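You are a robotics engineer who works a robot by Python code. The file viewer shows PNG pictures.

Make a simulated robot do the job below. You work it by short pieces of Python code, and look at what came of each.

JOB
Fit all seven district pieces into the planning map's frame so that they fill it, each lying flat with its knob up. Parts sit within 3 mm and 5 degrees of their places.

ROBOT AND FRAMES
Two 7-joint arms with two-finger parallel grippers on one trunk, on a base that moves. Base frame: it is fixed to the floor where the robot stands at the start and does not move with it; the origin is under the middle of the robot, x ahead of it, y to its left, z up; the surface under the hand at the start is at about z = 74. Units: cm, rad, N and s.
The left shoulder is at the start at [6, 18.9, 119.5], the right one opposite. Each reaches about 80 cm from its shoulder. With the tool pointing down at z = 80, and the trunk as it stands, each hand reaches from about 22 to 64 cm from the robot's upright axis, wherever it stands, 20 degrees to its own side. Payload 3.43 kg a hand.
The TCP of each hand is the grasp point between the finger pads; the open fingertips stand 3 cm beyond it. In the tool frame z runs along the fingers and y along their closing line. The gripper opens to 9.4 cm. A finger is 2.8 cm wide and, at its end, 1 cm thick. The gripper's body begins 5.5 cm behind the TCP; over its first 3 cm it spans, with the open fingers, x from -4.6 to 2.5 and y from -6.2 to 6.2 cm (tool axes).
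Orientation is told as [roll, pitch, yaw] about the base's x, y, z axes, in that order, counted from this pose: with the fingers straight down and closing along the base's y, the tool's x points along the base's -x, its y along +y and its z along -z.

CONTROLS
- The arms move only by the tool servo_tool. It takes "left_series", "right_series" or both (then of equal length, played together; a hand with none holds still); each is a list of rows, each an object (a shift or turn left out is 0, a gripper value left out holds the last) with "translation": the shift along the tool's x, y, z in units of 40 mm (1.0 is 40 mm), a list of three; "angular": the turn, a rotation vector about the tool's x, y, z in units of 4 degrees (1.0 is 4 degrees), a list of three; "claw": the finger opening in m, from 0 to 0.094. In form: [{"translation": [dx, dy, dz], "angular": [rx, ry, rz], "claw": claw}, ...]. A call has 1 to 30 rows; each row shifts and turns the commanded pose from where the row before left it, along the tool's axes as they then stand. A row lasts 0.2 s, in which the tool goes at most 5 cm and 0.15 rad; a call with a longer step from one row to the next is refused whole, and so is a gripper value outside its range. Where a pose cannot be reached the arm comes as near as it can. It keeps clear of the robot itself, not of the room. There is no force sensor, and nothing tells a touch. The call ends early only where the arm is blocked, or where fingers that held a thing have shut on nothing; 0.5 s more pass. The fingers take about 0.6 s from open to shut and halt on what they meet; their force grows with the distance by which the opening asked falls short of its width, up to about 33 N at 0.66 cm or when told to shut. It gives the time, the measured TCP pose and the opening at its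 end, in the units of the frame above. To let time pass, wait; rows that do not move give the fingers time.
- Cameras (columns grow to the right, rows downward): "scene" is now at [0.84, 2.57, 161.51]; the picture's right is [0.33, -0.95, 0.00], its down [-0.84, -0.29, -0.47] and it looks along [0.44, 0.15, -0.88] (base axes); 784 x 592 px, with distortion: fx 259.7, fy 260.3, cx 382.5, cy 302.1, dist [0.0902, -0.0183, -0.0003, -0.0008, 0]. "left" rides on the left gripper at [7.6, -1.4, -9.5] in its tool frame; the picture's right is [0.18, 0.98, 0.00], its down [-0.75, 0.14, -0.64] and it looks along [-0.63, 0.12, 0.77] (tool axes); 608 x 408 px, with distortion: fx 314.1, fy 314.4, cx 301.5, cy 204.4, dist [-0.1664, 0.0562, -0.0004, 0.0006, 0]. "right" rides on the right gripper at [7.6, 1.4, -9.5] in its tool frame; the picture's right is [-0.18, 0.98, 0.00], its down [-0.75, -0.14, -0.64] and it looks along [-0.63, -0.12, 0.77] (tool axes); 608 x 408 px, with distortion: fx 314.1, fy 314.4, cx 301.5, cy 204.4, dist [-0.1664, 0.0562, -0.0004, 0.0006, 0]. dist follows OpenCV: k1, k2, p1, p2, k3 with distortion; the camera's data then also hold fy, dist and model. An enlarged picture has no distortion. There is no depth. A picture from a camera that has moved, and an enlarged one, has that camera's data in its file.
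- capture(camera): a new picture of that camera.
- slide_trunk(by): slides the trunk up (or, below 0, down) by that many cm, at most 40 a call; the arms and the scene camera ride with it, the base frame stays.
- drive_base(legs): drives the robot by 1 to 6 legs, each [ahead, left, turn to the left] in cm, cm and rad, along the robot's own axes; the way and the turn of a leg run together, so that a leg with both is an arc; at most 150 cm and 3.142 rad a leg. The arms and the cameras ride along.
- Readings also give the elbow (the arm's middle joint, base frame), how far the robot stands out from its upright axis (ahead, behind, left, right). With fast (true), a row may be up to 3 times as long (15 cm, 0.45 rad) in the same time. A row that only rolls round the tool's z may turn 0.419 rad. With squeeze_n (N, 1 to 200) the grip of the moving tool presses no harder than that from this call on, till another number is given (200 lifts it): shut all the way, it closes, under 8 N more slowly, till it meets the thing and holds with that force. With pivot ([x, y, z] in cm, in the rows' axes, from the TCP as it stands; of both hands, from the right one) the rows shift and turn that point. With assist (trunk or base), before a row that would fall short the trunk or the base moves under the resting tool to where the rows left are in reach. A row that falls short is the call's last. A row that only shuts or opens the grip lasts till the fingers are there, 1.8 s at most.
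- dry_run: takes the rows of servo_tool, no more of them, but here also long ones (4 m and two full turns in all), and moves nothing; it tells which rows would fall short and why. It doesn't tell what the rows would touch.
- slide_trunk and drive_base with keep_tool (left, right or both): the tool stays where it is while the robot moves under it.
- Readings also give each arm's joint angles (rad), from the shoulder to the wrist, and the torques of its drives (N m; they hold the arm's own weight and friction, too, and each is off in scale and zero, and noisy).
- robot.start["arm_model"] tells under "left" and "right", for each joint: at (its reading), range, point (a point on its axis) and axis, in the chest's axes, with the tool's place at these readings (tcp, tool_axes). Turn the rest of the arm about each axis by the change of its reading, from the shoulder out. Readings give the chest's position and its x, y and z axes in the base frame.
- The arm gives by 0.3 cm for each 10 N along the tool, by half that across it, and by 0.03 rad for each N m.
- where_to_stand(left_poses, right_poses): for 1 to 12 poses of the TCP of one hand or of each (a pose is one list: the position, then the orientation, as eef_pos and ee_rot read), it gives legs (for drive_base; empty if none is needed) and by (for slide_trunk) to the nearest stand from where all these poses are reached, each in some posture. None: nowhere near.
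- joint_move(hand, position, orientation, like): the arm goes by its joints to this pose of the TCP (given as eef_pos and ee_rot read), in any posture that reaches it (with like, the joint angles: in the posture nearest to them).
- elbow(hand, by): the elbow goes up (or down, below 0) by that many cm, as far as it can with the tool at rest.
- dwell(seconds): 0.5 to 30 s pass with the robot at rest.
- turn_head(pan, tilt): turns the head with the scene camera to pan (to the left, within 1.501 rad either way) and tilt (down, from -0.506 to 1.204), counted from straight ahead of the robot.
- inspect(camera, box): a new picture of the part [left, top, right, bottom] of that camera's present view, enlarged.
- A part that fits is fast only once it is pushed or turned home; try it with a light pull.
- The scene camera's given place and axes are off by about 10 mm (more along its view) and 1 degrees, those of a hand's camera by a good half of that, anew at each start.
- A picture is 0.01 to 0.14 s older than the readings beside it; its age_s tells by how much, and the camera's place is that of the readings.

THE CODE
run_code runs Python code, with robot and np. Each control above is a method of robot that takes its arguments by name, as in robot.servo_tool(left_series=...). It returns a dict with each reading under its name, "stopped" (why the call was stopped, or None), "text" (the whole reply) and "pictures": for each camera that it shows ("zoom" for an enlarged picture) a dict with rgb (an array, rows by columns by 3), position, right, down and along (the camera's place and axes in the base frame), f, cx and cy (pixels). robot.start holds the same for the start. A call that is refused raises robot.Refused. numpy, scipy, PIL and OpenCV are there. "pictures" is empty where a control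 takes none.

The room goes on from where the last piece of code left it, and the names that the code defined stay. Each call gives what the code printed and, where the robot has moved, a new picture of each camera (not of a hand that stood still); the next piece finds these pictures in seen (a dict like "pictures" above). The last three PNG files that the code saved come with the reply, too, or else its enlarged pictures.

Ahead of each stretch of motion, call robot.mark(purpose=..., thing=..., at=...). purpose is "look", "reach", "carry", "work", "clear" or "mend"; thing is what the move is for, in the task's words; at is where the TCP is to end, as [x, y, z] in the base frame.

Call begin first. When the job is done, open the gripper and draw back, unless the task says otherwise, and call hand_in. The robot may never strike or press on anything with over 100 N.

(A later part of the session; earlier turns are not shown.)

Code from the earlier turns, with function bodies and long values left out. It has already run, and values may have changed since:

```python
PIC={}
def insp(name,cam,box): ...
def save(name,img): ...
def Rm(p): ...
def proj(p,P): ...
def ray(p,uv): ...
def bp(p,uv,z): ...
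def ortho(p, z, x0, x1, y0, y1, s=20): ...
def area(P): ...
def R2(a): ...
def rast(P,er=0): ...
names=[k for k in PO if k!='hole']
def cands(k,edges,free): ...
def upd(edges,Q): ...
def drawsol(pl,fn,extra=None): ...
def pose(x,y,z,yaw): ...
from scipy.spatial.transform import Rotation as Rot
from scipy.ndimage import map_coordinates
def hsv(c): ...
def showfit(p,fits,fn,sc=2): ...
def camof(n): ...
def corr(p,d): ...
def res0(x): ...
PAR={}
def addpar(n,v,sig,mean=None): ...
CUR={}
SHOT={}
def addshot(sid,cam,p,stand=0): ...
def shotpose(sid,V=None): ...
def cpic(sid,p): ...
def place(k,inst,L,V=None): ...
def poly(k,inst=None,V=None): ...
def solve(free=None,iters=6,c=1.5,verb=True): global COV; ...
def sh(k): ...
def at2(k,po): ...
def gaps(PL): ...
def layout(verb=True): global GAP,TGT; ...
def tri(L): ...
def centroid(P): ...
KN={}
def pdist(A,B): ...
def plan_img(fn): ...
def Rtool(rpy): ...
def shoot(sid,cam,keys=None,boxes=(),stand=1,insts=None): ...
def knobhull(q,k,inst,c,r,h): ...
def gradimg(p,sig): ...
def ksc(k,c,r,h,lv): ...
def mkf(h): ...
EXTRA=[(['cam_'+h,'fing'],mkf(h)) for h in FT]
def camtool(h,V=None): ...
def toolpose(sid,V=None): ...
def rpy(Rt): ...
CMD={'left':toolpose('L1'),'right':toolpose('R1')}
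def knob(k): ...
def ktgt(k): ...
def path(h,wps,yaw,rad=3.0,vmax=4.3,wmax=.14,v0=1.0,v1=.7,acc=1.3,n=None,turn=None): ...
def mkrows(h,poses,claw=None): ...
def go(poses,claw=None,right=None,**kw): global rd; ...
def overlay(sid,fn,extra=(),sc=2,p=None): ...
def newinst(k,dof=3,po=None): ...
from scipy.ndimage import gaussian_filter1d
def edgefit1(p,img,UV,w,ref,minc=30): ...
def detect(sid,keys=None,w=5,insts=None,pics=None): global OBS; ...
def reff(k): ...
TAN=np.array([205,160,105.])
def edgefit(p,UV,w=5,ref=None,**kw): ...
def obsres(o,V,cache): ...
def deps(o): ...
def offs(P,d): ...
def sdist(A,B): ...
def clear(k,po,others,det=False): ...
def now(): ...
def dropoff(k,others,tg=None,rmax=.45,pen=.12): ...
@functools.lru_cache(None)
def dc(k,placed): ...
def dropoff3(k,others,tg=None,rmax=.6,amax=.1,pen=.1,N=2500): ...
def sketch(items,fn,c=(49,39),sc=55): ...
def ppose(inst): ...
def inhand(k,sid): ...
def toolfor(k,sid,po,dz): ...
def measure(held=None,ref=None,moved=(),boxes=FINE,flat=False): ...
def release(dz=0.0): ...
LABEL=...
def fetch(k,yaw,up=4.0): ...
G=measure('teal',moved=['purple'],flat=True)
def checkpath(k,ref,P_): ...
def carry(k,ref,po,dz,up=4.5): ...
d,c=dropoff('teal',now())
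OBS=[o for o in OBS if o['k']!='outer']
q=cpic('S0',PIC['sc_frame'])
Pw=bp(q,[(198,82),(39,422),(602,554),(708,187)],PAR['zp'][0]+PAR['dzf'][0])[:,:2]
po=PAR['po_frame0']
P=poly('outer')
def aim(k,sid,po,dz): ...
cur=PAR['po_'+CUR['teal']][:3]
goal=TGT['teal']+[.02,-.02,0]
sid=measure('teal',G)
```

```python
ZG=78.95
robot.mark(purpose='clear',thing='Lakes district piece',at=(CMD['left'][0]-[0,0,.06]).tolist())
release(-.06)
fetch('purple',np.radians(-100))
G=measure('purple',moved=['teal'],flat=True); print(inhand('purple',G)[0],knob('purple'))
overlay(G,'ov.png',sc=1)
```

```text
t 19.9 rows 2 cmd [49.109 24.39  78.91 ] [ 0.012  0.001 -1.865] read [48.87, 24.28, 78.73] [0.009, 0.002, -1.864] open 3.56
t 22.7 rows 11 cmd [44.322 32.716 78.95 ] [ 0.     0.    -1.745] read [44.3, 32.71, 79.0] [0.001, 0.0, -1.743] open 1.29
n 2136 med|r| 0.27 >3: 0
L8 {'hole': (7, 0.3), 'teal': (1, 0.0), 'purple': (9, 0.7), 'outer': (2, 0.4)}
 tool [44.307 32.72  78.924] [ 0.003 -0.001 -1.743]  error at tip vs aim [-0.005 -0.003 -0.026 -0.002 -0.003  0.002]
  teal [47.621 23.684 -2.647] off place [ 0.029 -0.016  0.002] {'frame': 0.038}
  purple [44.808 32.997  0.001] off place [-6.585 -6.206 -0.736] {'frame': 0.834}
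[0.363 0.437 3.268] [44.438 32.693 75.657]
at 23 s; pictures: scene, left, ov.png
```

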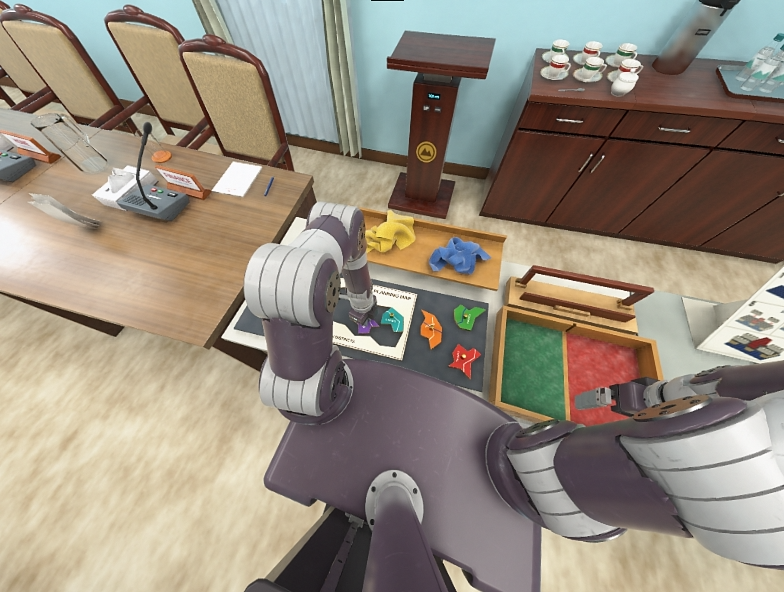

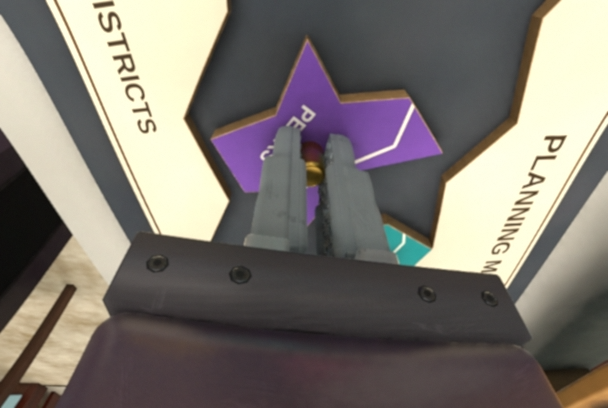

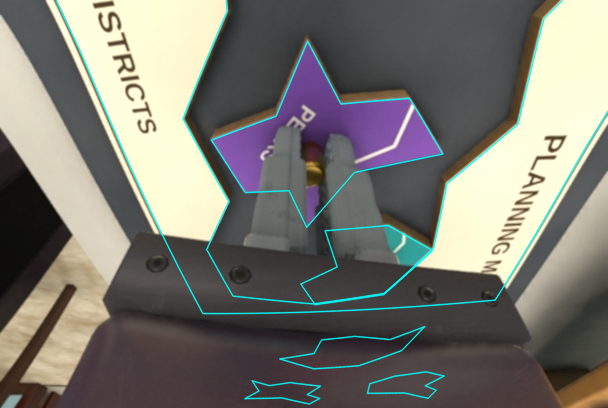

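```python
def knobtie(k,sid):
    def f(V):
        a,A=inhand(k,sid); return np.array([(a+A@np.r_[KN[k],1.3])[1]/.05])
    EXTRA.append((['sn_'+sid,'cam_left','zp','po_'+SHOT[sid]['insts'][k]],f))
for k,s_ in (('purple','L3'),('teal','L5'),('purple','L8')): knobtie(k,s_)
solve(iters=3); layout(); CMD['left']=toolpose(G); print(PAR['cam_left'],PAR['zp'])
d,c=dropoff('purple',now(),rmax=.5); print(d,c)
carry('purple',G,TGT['purple']+d,.3,up=2.5)
sid=measure('purple',G); overlay(sid,'ov.png',sc=1)
```

```text
n 2136 med|r| 0.27 >3: 0
gap piece-piece, piece-frame [0.182 0.161] rms 0.011 max 0.028
[-0.348  0.247 -0.83  -0.003 -0.003 -0.   ] [75.652]
[-0.499  0.035  0.   ] 0.518365549565158
rows 10 nearest knob (4.5, 'teal', 2.5)
t 25.0 rows 10 cmd [50.724 38.7   79.224] [ 0.003 -0.001 -1.007] read [50.47, 38.6, 79.31] [0.004, 0.003, -1.007] open 1.29
n 2218 med|r| 0.26 >3: 2
L9 {'hole': (8, 1.2), 'teal': (3, 0.2), 'purple': (9, 0.2), 'outer': (2, 0.2)}
 tool [50.532 38.618 79.338] [ 0.002  0.003 -1.009]  error at tip vs aim [-0.203 -0.07   0.114  0.003  0.003 -0.003]
 in-hand change [-0.007 -0.001  0.011] [0.002 0.    0.001]
  purple [50.644 39.087  0.734  0.417  0.002  0.004] off place [-0.715 -0.038 -0.003] {'frame': 0.654}
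at 25 s; pictures: scene, left, ov.png
```

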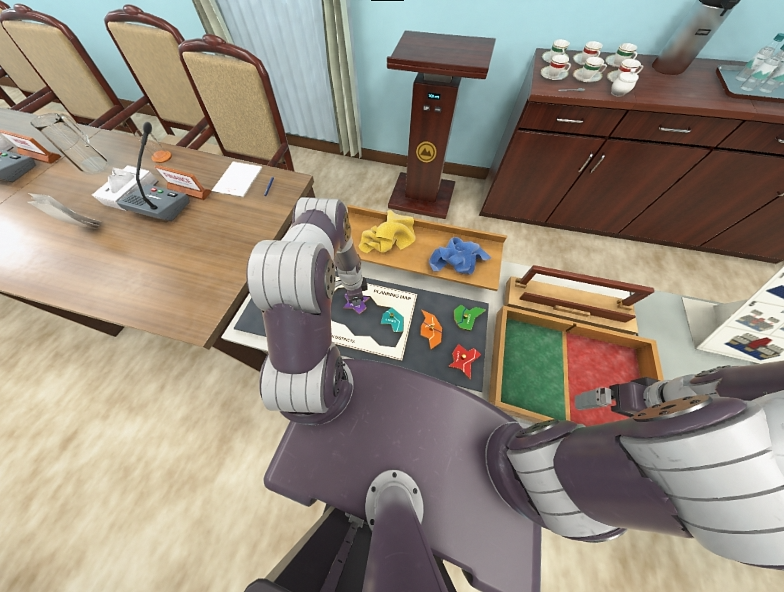

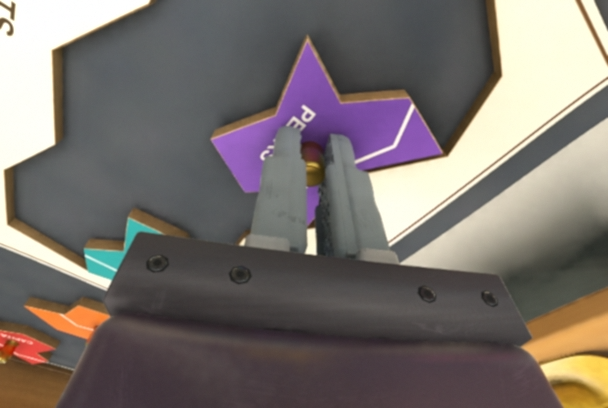

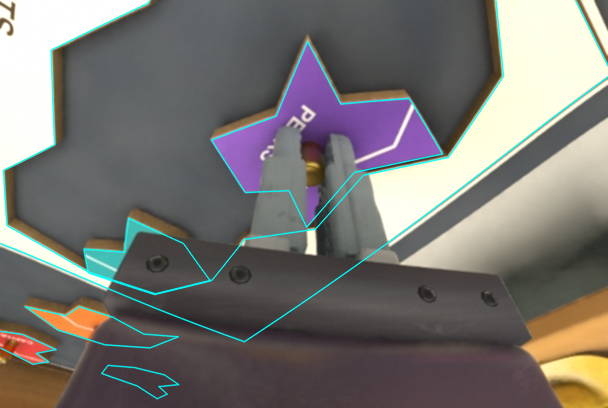

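```python
cur=PAR['po_'+CUR['purple']][:3]; goal=TGT['purple']+[.01,0,0]
go([aim('purple',sid,cur+(goal-cur)*.7,.2),aim('purple',sid,goal,.08),aim('purple',sid,goal,0.0)])
sid=measure('purple',G); overlay(sid,'ov.png',sc=1)
```

```text
t 25.8 rows 3 cmd [51.258 38.655 78.921] [ 0.002  0.003 -1.006] read [51.16, 38.57, 78.99] [0.002, 0.001, -1.007] open 1.29
n 2294 med|r| 0.26 >3: 5
L10 {'hole': (8, 1.8), 'teal': (3, 0.4), 'purple': (8, 0.2), 'outer': (2, 0.4)}
 tool [51.295 38.657 78.908] [ 0.003  0.001 -1.008]  error at tip vs aim [ 0.042 -0.004 -0.013 -0.002 -0.001 -0.002]
 in-hand change [-0.006 -0.001  0.003] [-0.    -0.002  0.001]
  purple [51.405 39.135  0.735  0.001  0.    -0.   ] off place [ 0.059  0.019 -0.002] {'frame': 0.016}
at 26 s; pictures: scene, left, ov.png
```

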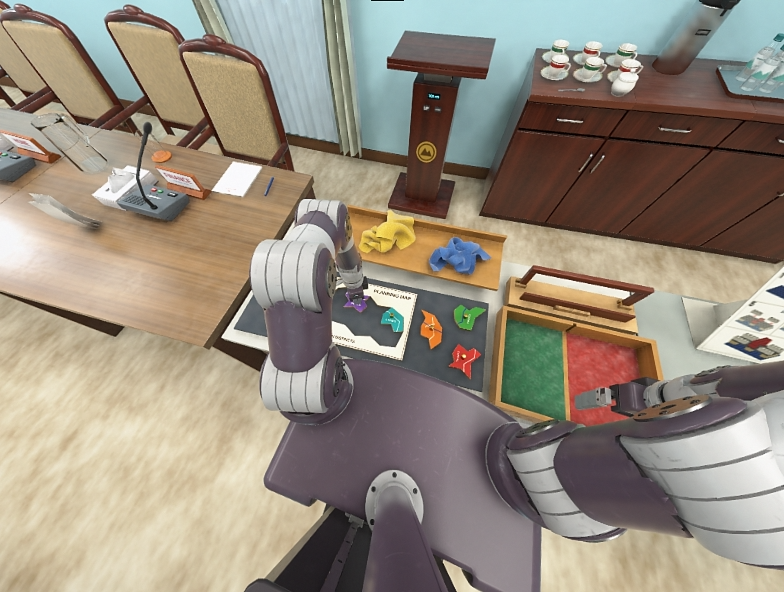

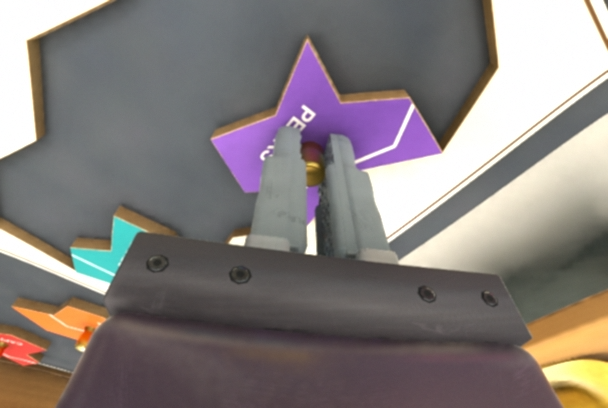

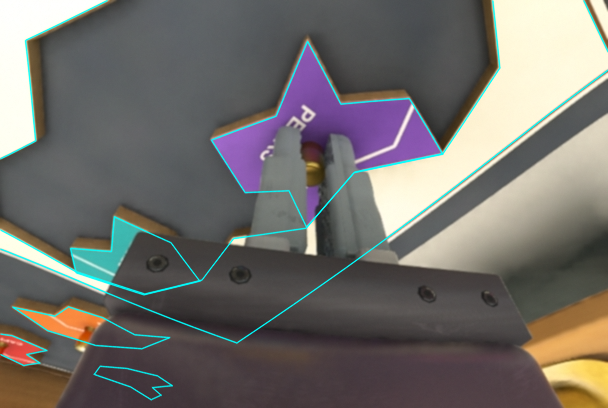

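```python
for o in OBS:
    if o['sid'] in('L7','L9','L10') and o['k']=='hole': r=obsres(o,PAR,{}); print(o['sid'],{int(e):r[o['E']==e].round(1).tolist() for e in set(o['E'])})
for k in ['orange','red','green','pink']: print(k,dropoff3(k,now(),rmax=.15,amax=.02,N=600))
```

```text
L7 {4: [0.3, 0.2], 5: [0.3, 0.5, 0.3, 0.7], 6: [0.1, 0.2, -0.2, -0.1, -0.4, -0.1], 7: [-0.7, -0.6, -0.1, -0.4], 9: [1.7, 2.1, 1.6, 1.6, 1.3, 1.7, 1.8, 1.3], 10: [-0.3, -0.1, -0.6, -0.1, -0.6, -0.5]}
L9 {3: [-0.3, 0.1, -0.0, 0.1], 4: [-0.3, -0.2, 0.2, 0.5], 5: [-0.4, -0.2, -0.4, -0.3], 6: [0.1, 0.8], 7: [-4.3, -3.8], 13: [-0.1, -0.3, -0.7, -0.6], 14: [0.4, 0.3, 0.6, 0.6, -0.2, -0.2, -0.0, -0.1], 15: [-0.6, -0.2]}
L10 {3: [0.9, 1.0], 4: [-0.3, -0.2, 0.1, 0.4], 5: [-0.4, -0.3], 7: [-4.0, -3.3], 11: [-4.5, -4.7], 13: [1.5, 1.9, 0.5, 1.6, 1.1, 1.3], 14: [-0.9, -1.1, 0.3, 0.2, 0.2, -0.1, -0.2, -0.5], 15: [0.5, 0.6]}
orange (array([-0.002,  0.004,  0.001]), {'frame': 0.059, 'purple': 0.059})
red (array([-0.009, -0.003, -0.001]), {'frame': 0.079, 'teal': 0.083, 'purple': 0.079})
green (array([ 0.034, -0.005, -0.004]), {'frame': 0.094, 'purple': 0.094})
pink (array([0.005, 0.01 , 0.005]), {'frame': 0.077, 'teal': 0.076})
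at 26 s; pictures: none, as the robot has not moved
```

```python
def release(d=None):
    p,R=CMD['left']; P_=[(p,R)] if d is None else [(p+np.array(d),R)]*2
    go(P_,claw={len(P_)-1:0.036})
ZG=79.0
robot.mark(purpose='clear',thing='Peaks district piece',at=CMD['left'][0].tolist())
release([-.025,-.03,0])
fetch('orange',np.radians(-75))
G=measure('orange',flat=True); knobtie('orange',G); print(inhand('orange',G)[0],knob('orange'))
overlay(G,'ov.png',sc=1)
o=[o for o in OBS if o['sid']=='L10' and o['k']=='hole'][0]
for e in (7,13): overlay('L10',f'e{e}.png',p=SHOT['L10']['pics'][o['PI'][o['E']==e][0]])
```

```text
t 26.5 rows 2 cmd [51.27  38.627 78.908] [ 0.003  0.001 -1.008] read [51.45, 38.62, 78.94] [0.0, 0.002, -1.006] open 3.54
t 30.2 rows 16 cmd [48.99   9.954 79.   ] [ 0.     0.    -1.309] read [48.96, 9.86, 79.01] [0.0, 0.003, -1.306] open 1.27
n 2344 med|r| 0.26 >3: 5
L11 {'red': (5, 0.3), 'orange': (9, 0.4), 'outer': (1, 0.2)}
 tool [49.115 10.006 78.923] [ 0.     0.002 -1.309]  error at tip vs aim [ 0.123  0.06  -0.077  0.002  0.     0.   ]
  orange [49.049 10.58  -0.011] off place [  0.029 -34.608  -2.618] {'frame': -13.354}
[0.564 0.085 3.269] [49.096  9.994 75.656]
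at 30 s; pictures: scene, left, ov.png, e7.png, e13.png
```

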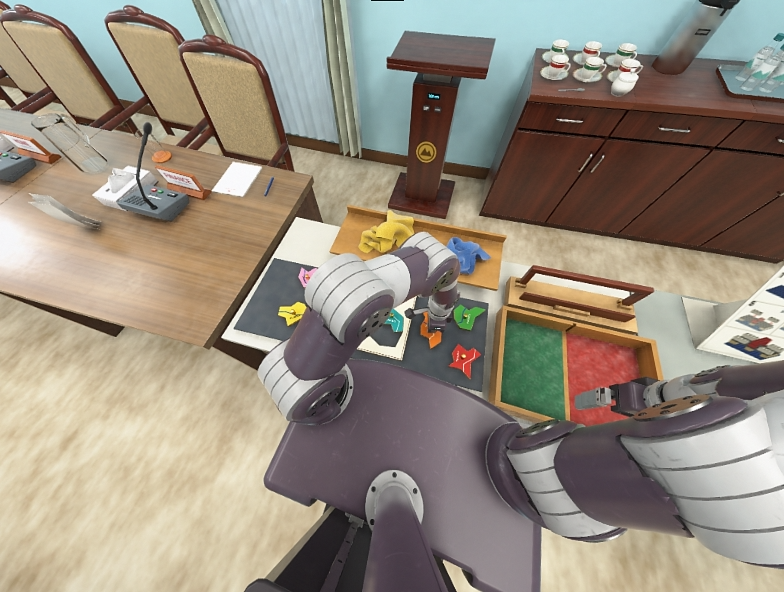

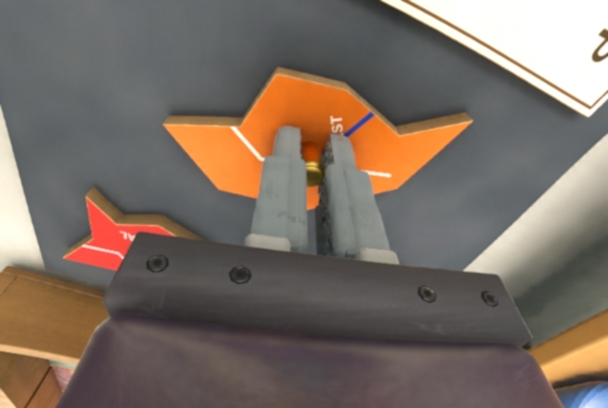

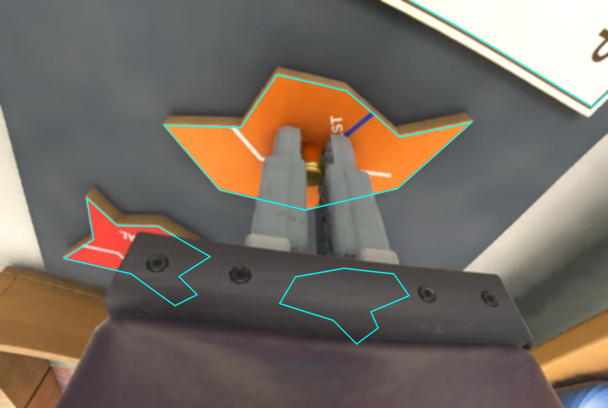

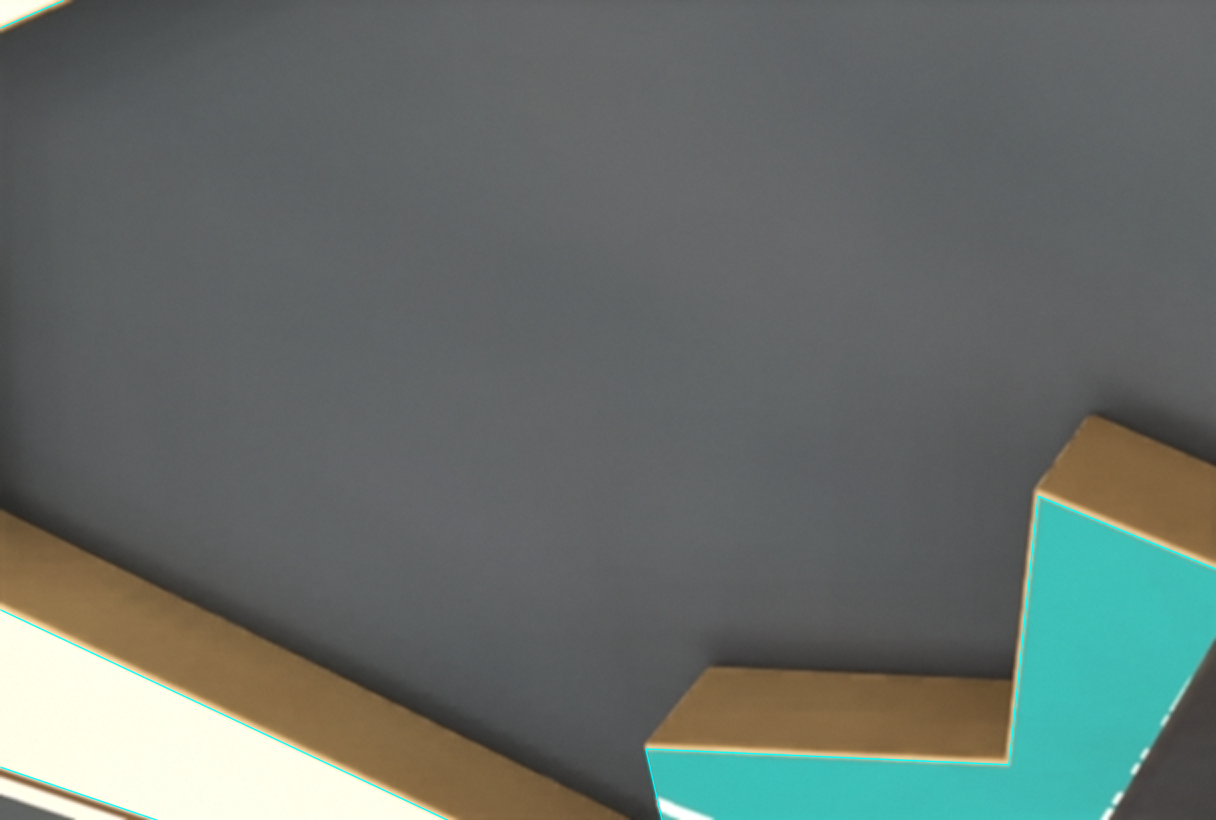

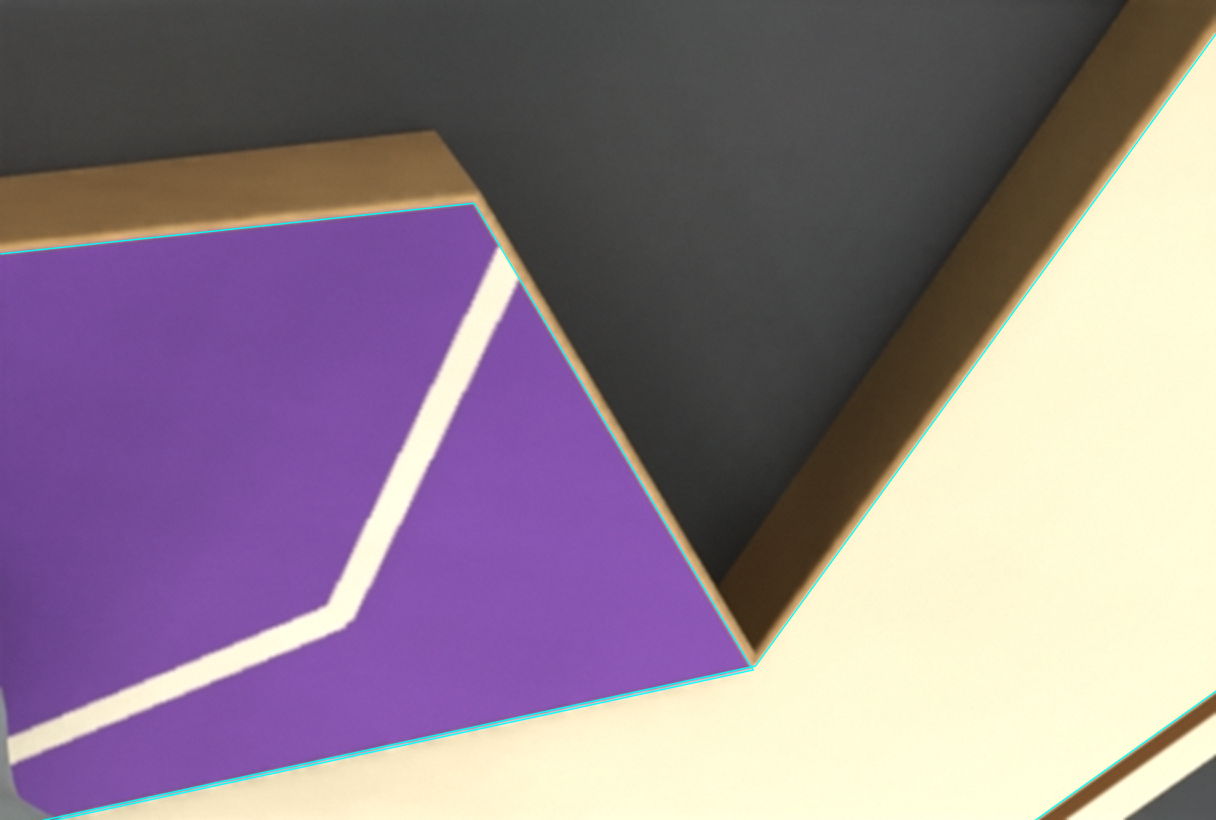

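```python
def edgefit(p,UV,w=5,ref=None,**kw):
    out=[]; img=p['rgb'].astype(np.float32); sg=np.sign(area(np.asarray(UV,float)))*ref[1]
    for i,a,b,n_,rms in edgefit1(p,img,UV,w,ref):
        t=(b-a)/np.linalg.norm(b-a); n=sg*np.array([t[1],-t[0]]); ss=np.arange(-7,9.01,.125)
        G_=np.linspace(a,b,60)[:,None]+ss[None,:,None]*n
        pr=np.stack([map_coordinates(img[...,c],[G_[...,1],G_[...,0]],order=1,mode='nearest') for c in range(3)],-1)
        md=np.median(pr,0); e=np.abs(pr-md).mean((1,2)); pr=pr[e<=np.percentile(e,65)].mean(0)
        if ref[0].frame:
            g=-gaussian_filter1d(pr[:,2],4,order=1); ok=np.abs(ss)<3
            pk=[j for j in range(1,len(g)-1) if ok[j] and g[j]>=g[j-1] and g[j]>g[j+1] and g[j]>.35*g[ok].max()]
            if not pk: continue
            s=ss[pk[0]]
        else:
            cin=pr[:16].mean(0); o=pr[ss>1]; cout=o[o.sum(1).argmin()]
            if cout.sum()>330 or abs(cout@[.443,-.814,.376])>12: cout=np.array([95,78,58.])
            u=TAN-cout; u/=np.linalg.norm(u); v=cin-cout; v=v-u*(u@v); al=(pr-cout)@v/(v@v)
            j=np.argmax(al<.5)
            if al[j]>=.5 or abs(ss[j])>3: continue
            s=ss[j]-.06
        out.append((i,a+s*n,b+s*n,n_,rms))
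    return out
detect0=detect
def detect(sid,keys=None,w=5,**kw):
    global OBS
    c=detect0(sid,keys,w,**kw); pos,R=shotpose(sid); ins=SHOT[sid]['insts']; PP={j:poly(j,ins[j]) for j in names}
    for o in OBS:
        if o['sid']!=sid or (keys and o['k'] not in keys): continue
        z=poly(o['k'],o['inst'])[:,2].mean(); D=o['X']@R.T; bad=np.zeros(len(D),bool)
        for j,P in PP.items():
            zt=P[:,2].mean()
            if j==o['k'] or zt<z+.05: continue
            for zz_ in np.linspace(max(zt-1,z+.15),zt,4): bad|=sdist((pos+D*((zz_-pos[2])/D[:,2:]))[:,:2],P[:,:2])<.075
        keep=~np.repeat(bad.reshape(-1,2).any(1),2)
        for f in ('E','X','W','PI'): o[f]=o[f][keep]
        o.pop('F',None)
    OBS=[o for o in OBS if len(o['E'])]; return c
for s_ in SHOT: detect(s_,keys=['hole','outer'],w=4)
solve(); layout(); CMD['left']=toolpose(G)
carry('orange',G,TGT['orange'],1.4)
sid=measure('orange',G,moved=['purple']); overlay(sid,'ov.png')
print(dropoff3('orange',now(),rmax=.15,amax=.02,N=600))
```

```text
n 2340 med|r| 0.24 >3: 2
gap piece-piece, piece-frame [0.18  0.162] rms 0.011 max 0.031
rows 23 nearest knob (1.33, 'purple', 4.4)
t 35.2 rows 23 cmd [49.25  45.725 80.32 ] [0.    0.002 1.309] read [49.08, 45.71, 80.09] [-0.001, 0.004, 1.313] open 1.27
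n 2416 med|r| 0.24 >3: 4
L12 {'hole': (3, 0.2), 'purple': (5, 0.5), 'yellow': (2, 0.1), 'orange': (9, 0.4), 'outer': (2, 1.5)}
 tool [49.185 45.597 80.114] [0.002 0.005 1.314]  error at tip vs aim [-0.074 -0.138 -0.207 -0.003  0.002  0.005]
 in-hand change [ 0.009 -0.002  0.002] [-0.     0.002 -0.   ]
  purple [51.322 39.121  0.732] off place [-0.045  0.001 -0.005] {'frame': 0.097, 'orange': -0.078}
  orange [48.931 45.057  2.613  1.187 -0.004  0.003] off place [-0.083 -0.151  0.005] {'frame': 0.12, 'purple': -0.078}
(array([-0.008, -0.013, -0.002]), {'frame': 0.08, 'purple': 0.08})
at 35 s; pictures: scene, left, ov.png
```

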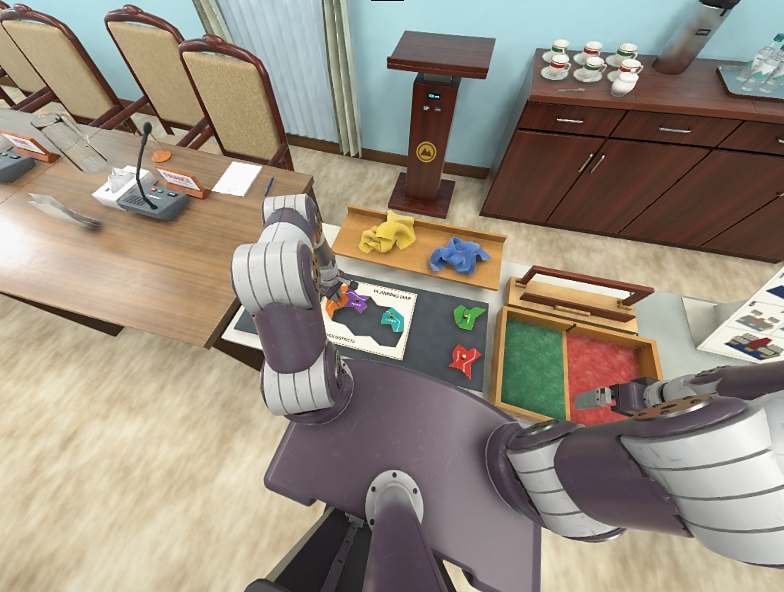

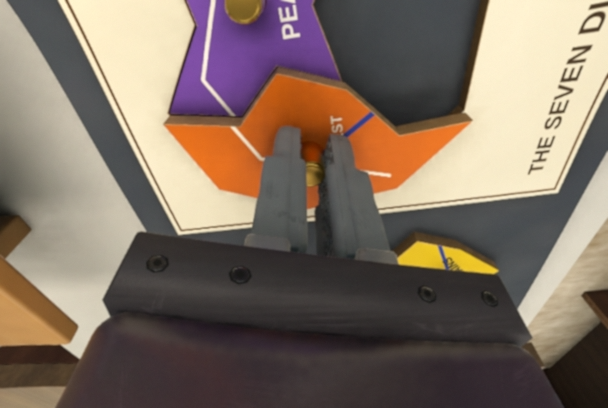

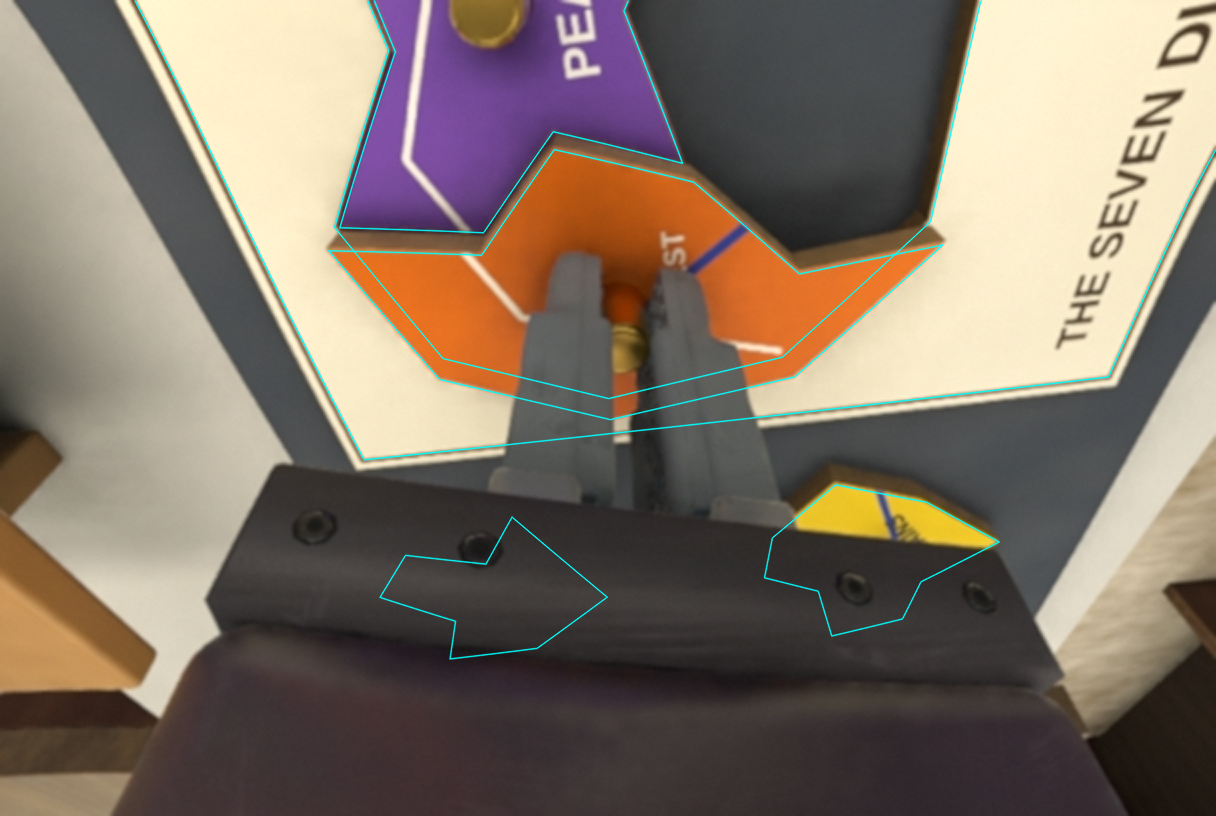

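```python
NSS=[1]
def scene_measure(boxes=([322,278,372,322],[345,285,400,335],[365,295,420,352],[305,310,365,355]),skip=()):
    NSS[0]+=1; s_='S%d'%NSS[0]; s=shoot(s_,'scene',keys=[],boxes=[[305,268,425,362]])
    for k in skip: s['insts'].pop(k)
    for w in (9,4,3): c_=detect(s_,w=w); solve(['sn_'+s_],verb=False)
    solve(iters=3); layout(False)
    print(s_,{o['k']:(len(set(o['E'])),float(np.sqrt(np.mean(obsres(o,PAR,{})**2)).round(1))) for o in OBS if o['sid']==s_}); return s_
def report(ks):
    for k in ks: po=PAR['po_'+CUR[k]]; print(' ',k,po[3:],'off place',po[:3]-TGT[k],clear(k,po,now(),True))
s_=scene_measure(); report(['teal','purple','orange']); overlay(s_,'ov.png',p=SHOT[s_]['pics'][0])
for o in OBS:
    if o['sid']==sid: r=obsres(o,PAR,{}); print(o['k'],{int(e):r[o['E']==e].round(1).tolist() for e in set(o['E'])})
```

```text
n 2498 med|r| 0.25 >3: 6
S2 {'hole': (12, 0.4), 'teal': (7, 0.4), 'purple': (10, 1.7), 'orange': (8, 0.5), 'outer': (4, 0.3)}
  teal [] off place [0.006 0.001 0.003] {'frame': 0.064}
  purple [] off place [-0.043 -0.002 -0.004] {'frame': 0.1, 'orange': -0.066}
  orange [ 1.181 -0.004  0.003] off place [-0.084 -0.145  0.005] {'frame': 0.115, 'purple': -0.066}
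hole {2: [0.2, -0.0, 0.1, 0.0, 0.3, 0.1, -0.3, -0.4], 12: [-0.1, -0.0], 13: [-0.1, -0.2, -0.2, 0.1]}
purple {0: [0.3, 0.3, 0.1, -0.0, 0.3, 0.1], 2: [-0.2, -0.5], 7: [-0.4, -0.5], 8: [0.5, 0.3, -0.9, 1.6], 9: [0.3, 0.3]}
yellow {0: [-0.0, 0.0], 1: [0.0, -0.1]}
orange {0: [-0.4, -0.5, -0.5, -0.6], 1: [1.1, 0.6], 2: [0.1, -0.0, -0.1, -0.2], 3: [0.6, 0.6], 4: [-0.0, 0.1, 0.1, 0.2], 5: [-0.4, -0.1, -0.0, 0.3], 6: [0.0, -0.1, -0.0, -0.2, 0.2, 0.0], 7: [0.2, -0.1], 8: [-0.0, 0.7, 0.3, 0.6]}
outer {0: [0.3, 0.2, -3.4, -3.5, 0.2, 0.2, 0.1, 0.1], 3: [0.0, 0.3]}
at 35 s; pictures: ov.png
```

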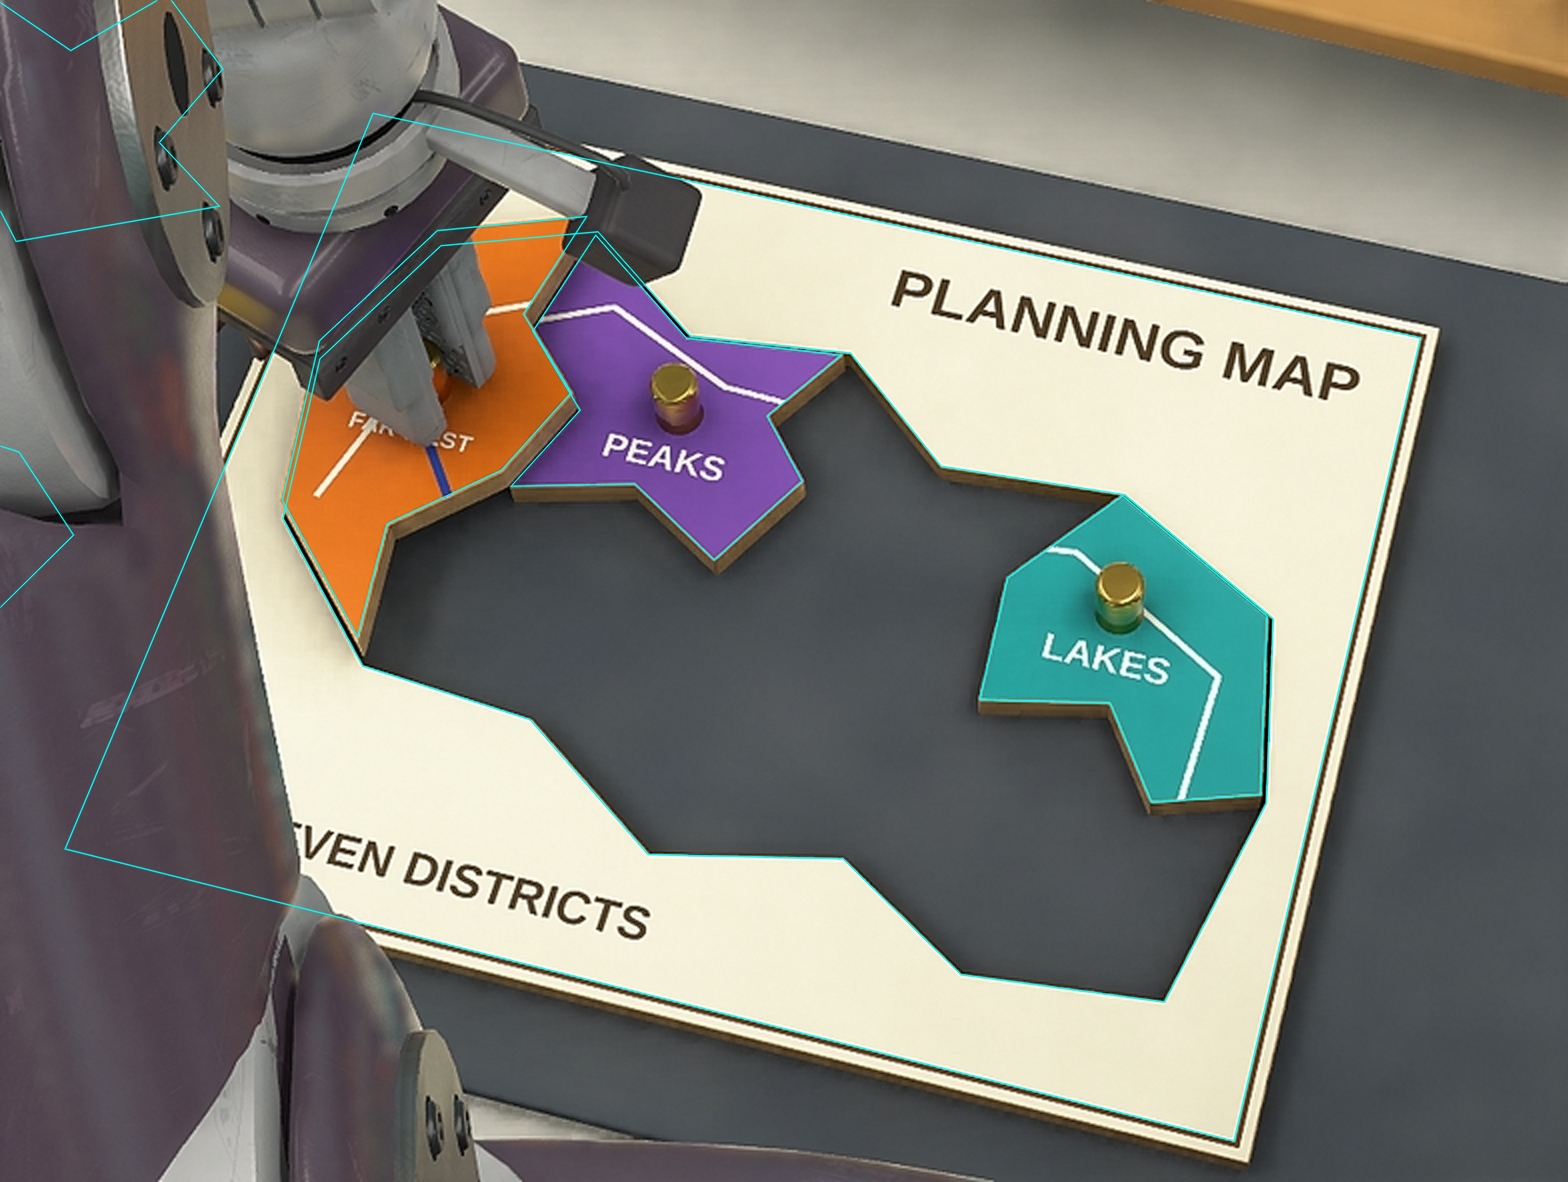

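```python
def insert(k,sid,goal,dz=.45):
    CMD['left']=toolpose(sid); z0=PAR['po_'+SHOT[sid]['insts'][k]][3]; z1=min(z0,1.25)
    go([aim(k,sid,goal,z) for z in (z1,z1-.1,.9,(.9+dz)/2,dz)])
d,c=dropoff3('orange',now(),rmax=.15,amax=.02,N=600); print(d,c); goal=TGT['orange']+d
insert('orange',sid,goal)
sid=measure('orange',G,moved=['purple']); overlay(sid,'ov.png',sc=1)
```

```text
[-0.01  -0.013 -0.001] {'frame': 0.08, 'purple': 0.081}
t 36.5 rows 5 cmd [49.261 45.73  79.382] [0.002 0.005 1.308] read [48.97, 45.75, 79.48] [0.001, 0.006, 1.306] open 1.27
n 2578 med|r| 0.25 >3: 6
L13 {'hole': (3, 0.2), 'purple': (6, 0.3), 'yellow': (2, 0.2), 'orange': (9, 0.3), 'outer': (2, 0.2)}
 tool [49.254 45.676 79.556] [0.002 0.004 1.303]  error at tip vs aim [-0.007 -0.051  0.174  0.001  0.    -0.004]
 in-hand change [ 0.008 -0.002  0.005] [-0.     0.002 -0.001]
  purple [51.312 39.113  0.732] off place [-0.046 -0.004 -0.005] {'frame': 0.096, 'orange': 0.037}
  orange [48.997 45.147  2.602  0.616 -0.004  0.003] off place [-0.001 -0.046 -0.005] {'frame': 0.089, 'purple': 0.037}
at 37 s; pictures: scene, left, ov.png
```

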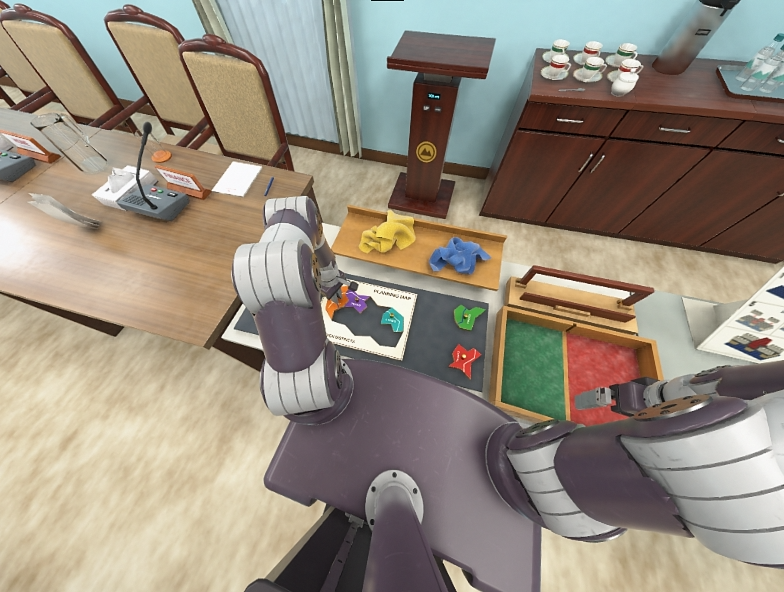

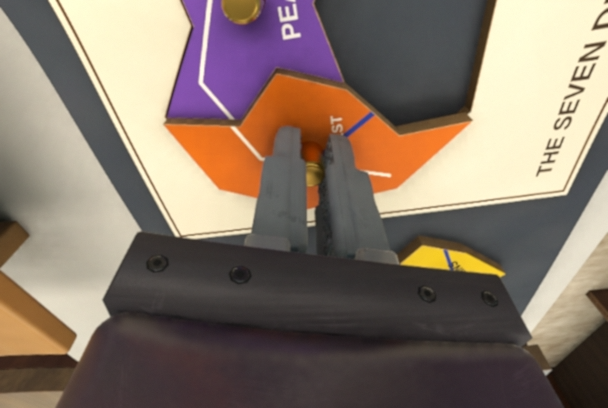

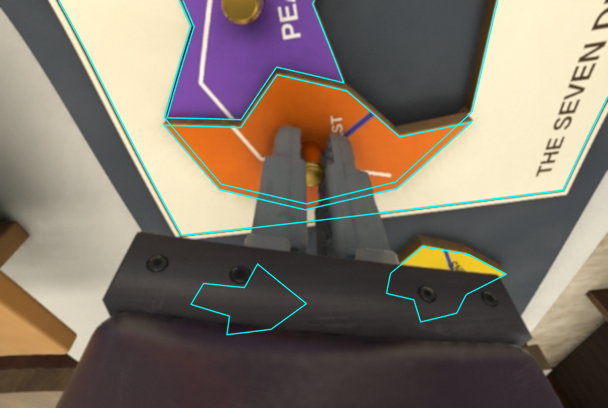

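```python
def seat(k,sid,goal):
    CMD['left']=toolpose(sid); z0=PAR['po_'+SHOT[sid]['insts'][k]][3]
    go([aim(k,sid,goal,z) for z in (z0*.55,z0*.15,-.02)])
seat('orange',sid,TGT['orange']+[0,-.005,-.001])
sid=measure('orange',G,moved=['purple'])
for k in ['red','green','pink']: print(k,dropoff3(k,now(),rmax=.15,amax=.02,N=600))
overlay(sid,'ov.png',sc=1)
```

```text
t 37.2 rows 3 cmd [49.253 45.718 78.92 ] [0.002 0.004 1.307] read [49.1, 45.87, 78.96] [0.0, 0.003, 1.315] open 1.27
n 2656 med|r| 0.24 >3: 8
L14 {'hole': (3, 0.2), 'purple': (6, 0.3), 'orange': (9, 0.2), 'outer': (2, 2.3)}
 tool [49.241 45.757 78.989] [0.003 0.005 1.313]  error at tip vs aim [-0.016  0.038  0.069 -0.     0.001  0.006]
 in-hand change [ 0.009 -0.003  0.003] [-0.     0.002 -0.001]
  purple [51.305 39.101  0.732] off place [-0.053 -0.023 -0.005] {'frame': 0.087, 'orange': 0.099}
  orange [48.985 45.216  2.612  0.053 -0.004  0.004] off place [-0.01   0.018  0.005] {'frame': 0.05, 'purple': 0.099}
red (array([-0.018, -0.034,  0.   ]), {'frame': 0.071, 'teal': 0.063, 'purple': 0.062})
green (array([-0.024, -0.003, -0.004]), {'frame': 0.048, 'purple': 0.048, 'orange': 0.058})
pink (array([0.004, 0.011, 0.004]), {'frame': 0.076, 'teal': 0.076})
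at 37 s; pictures: scene, left, ov.png
```

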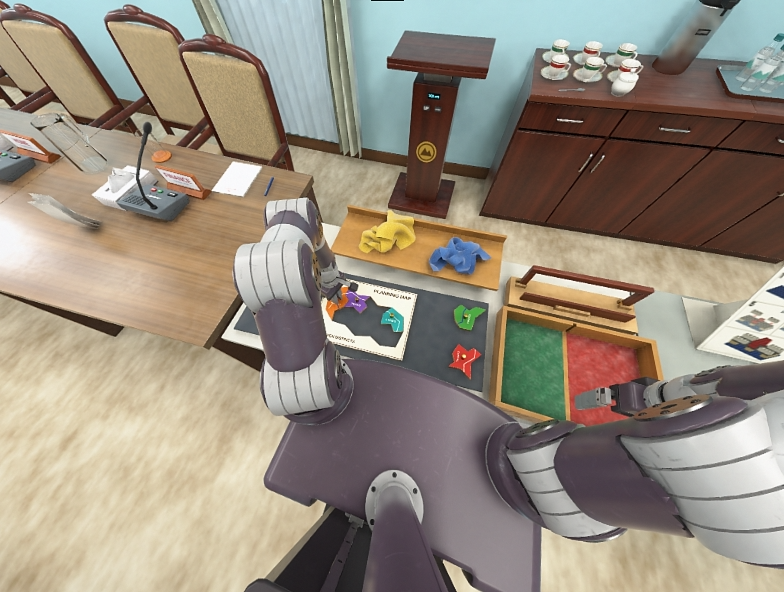

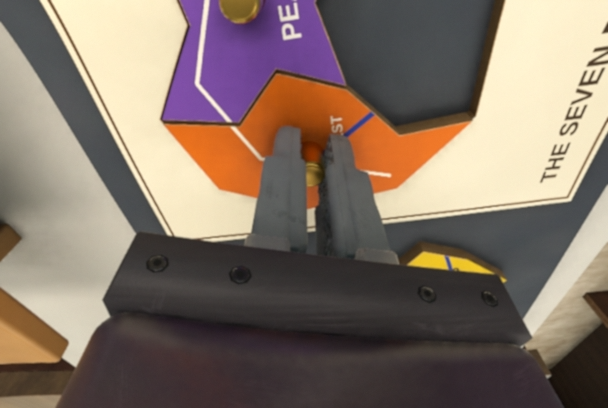

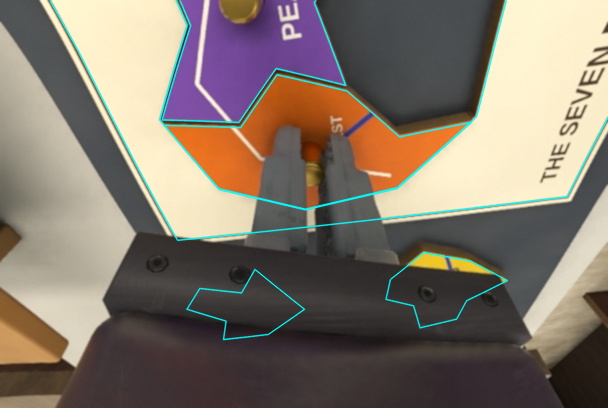

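```python
robot.mark(purpose='clear',thing='Far West district piece',at=CMD['left'][0].tolist())
release()
fetch('pink',np.radians(30))
G=measure('pink',flat=True); knobtie('pink',G); print(inhand('pink',G)[0],knob('pink'))
overlay(G,'ov.png')
```

```text
t 37.8 rows 1 cmd [49.241 45.757 78.989] [0.003 0.005 1.313] read [49.12, 45.85, 78.82] [0.0, 0.002, 1.315] open 3.55
t 41.4 rows 13 cmd [54.601 60.286 79.   ] [0.    0.    0.524] read [54.37, 60.26, 78.97] [0.001, 0.0, 0.523] open 1.27
n 2688 med|r| 0.24 >3: 8
L15 {'pink': (6, 0.3)}
 tool [54.44  60.251 78.935] [-0.001 -0.001  0.522]  error at tip vs aim [-0.156 -0.034 -0.065  0.    -0.001 -0.002]
  pink [55.827 59.896 -0.009] off place [13.503 35.794 -0.9  ] {'frame': -17.626}
[-1.022 -0.997  3.268] [54.515 60.312 75.669]
at 41 s; pictures: scene, left, ov.png
```

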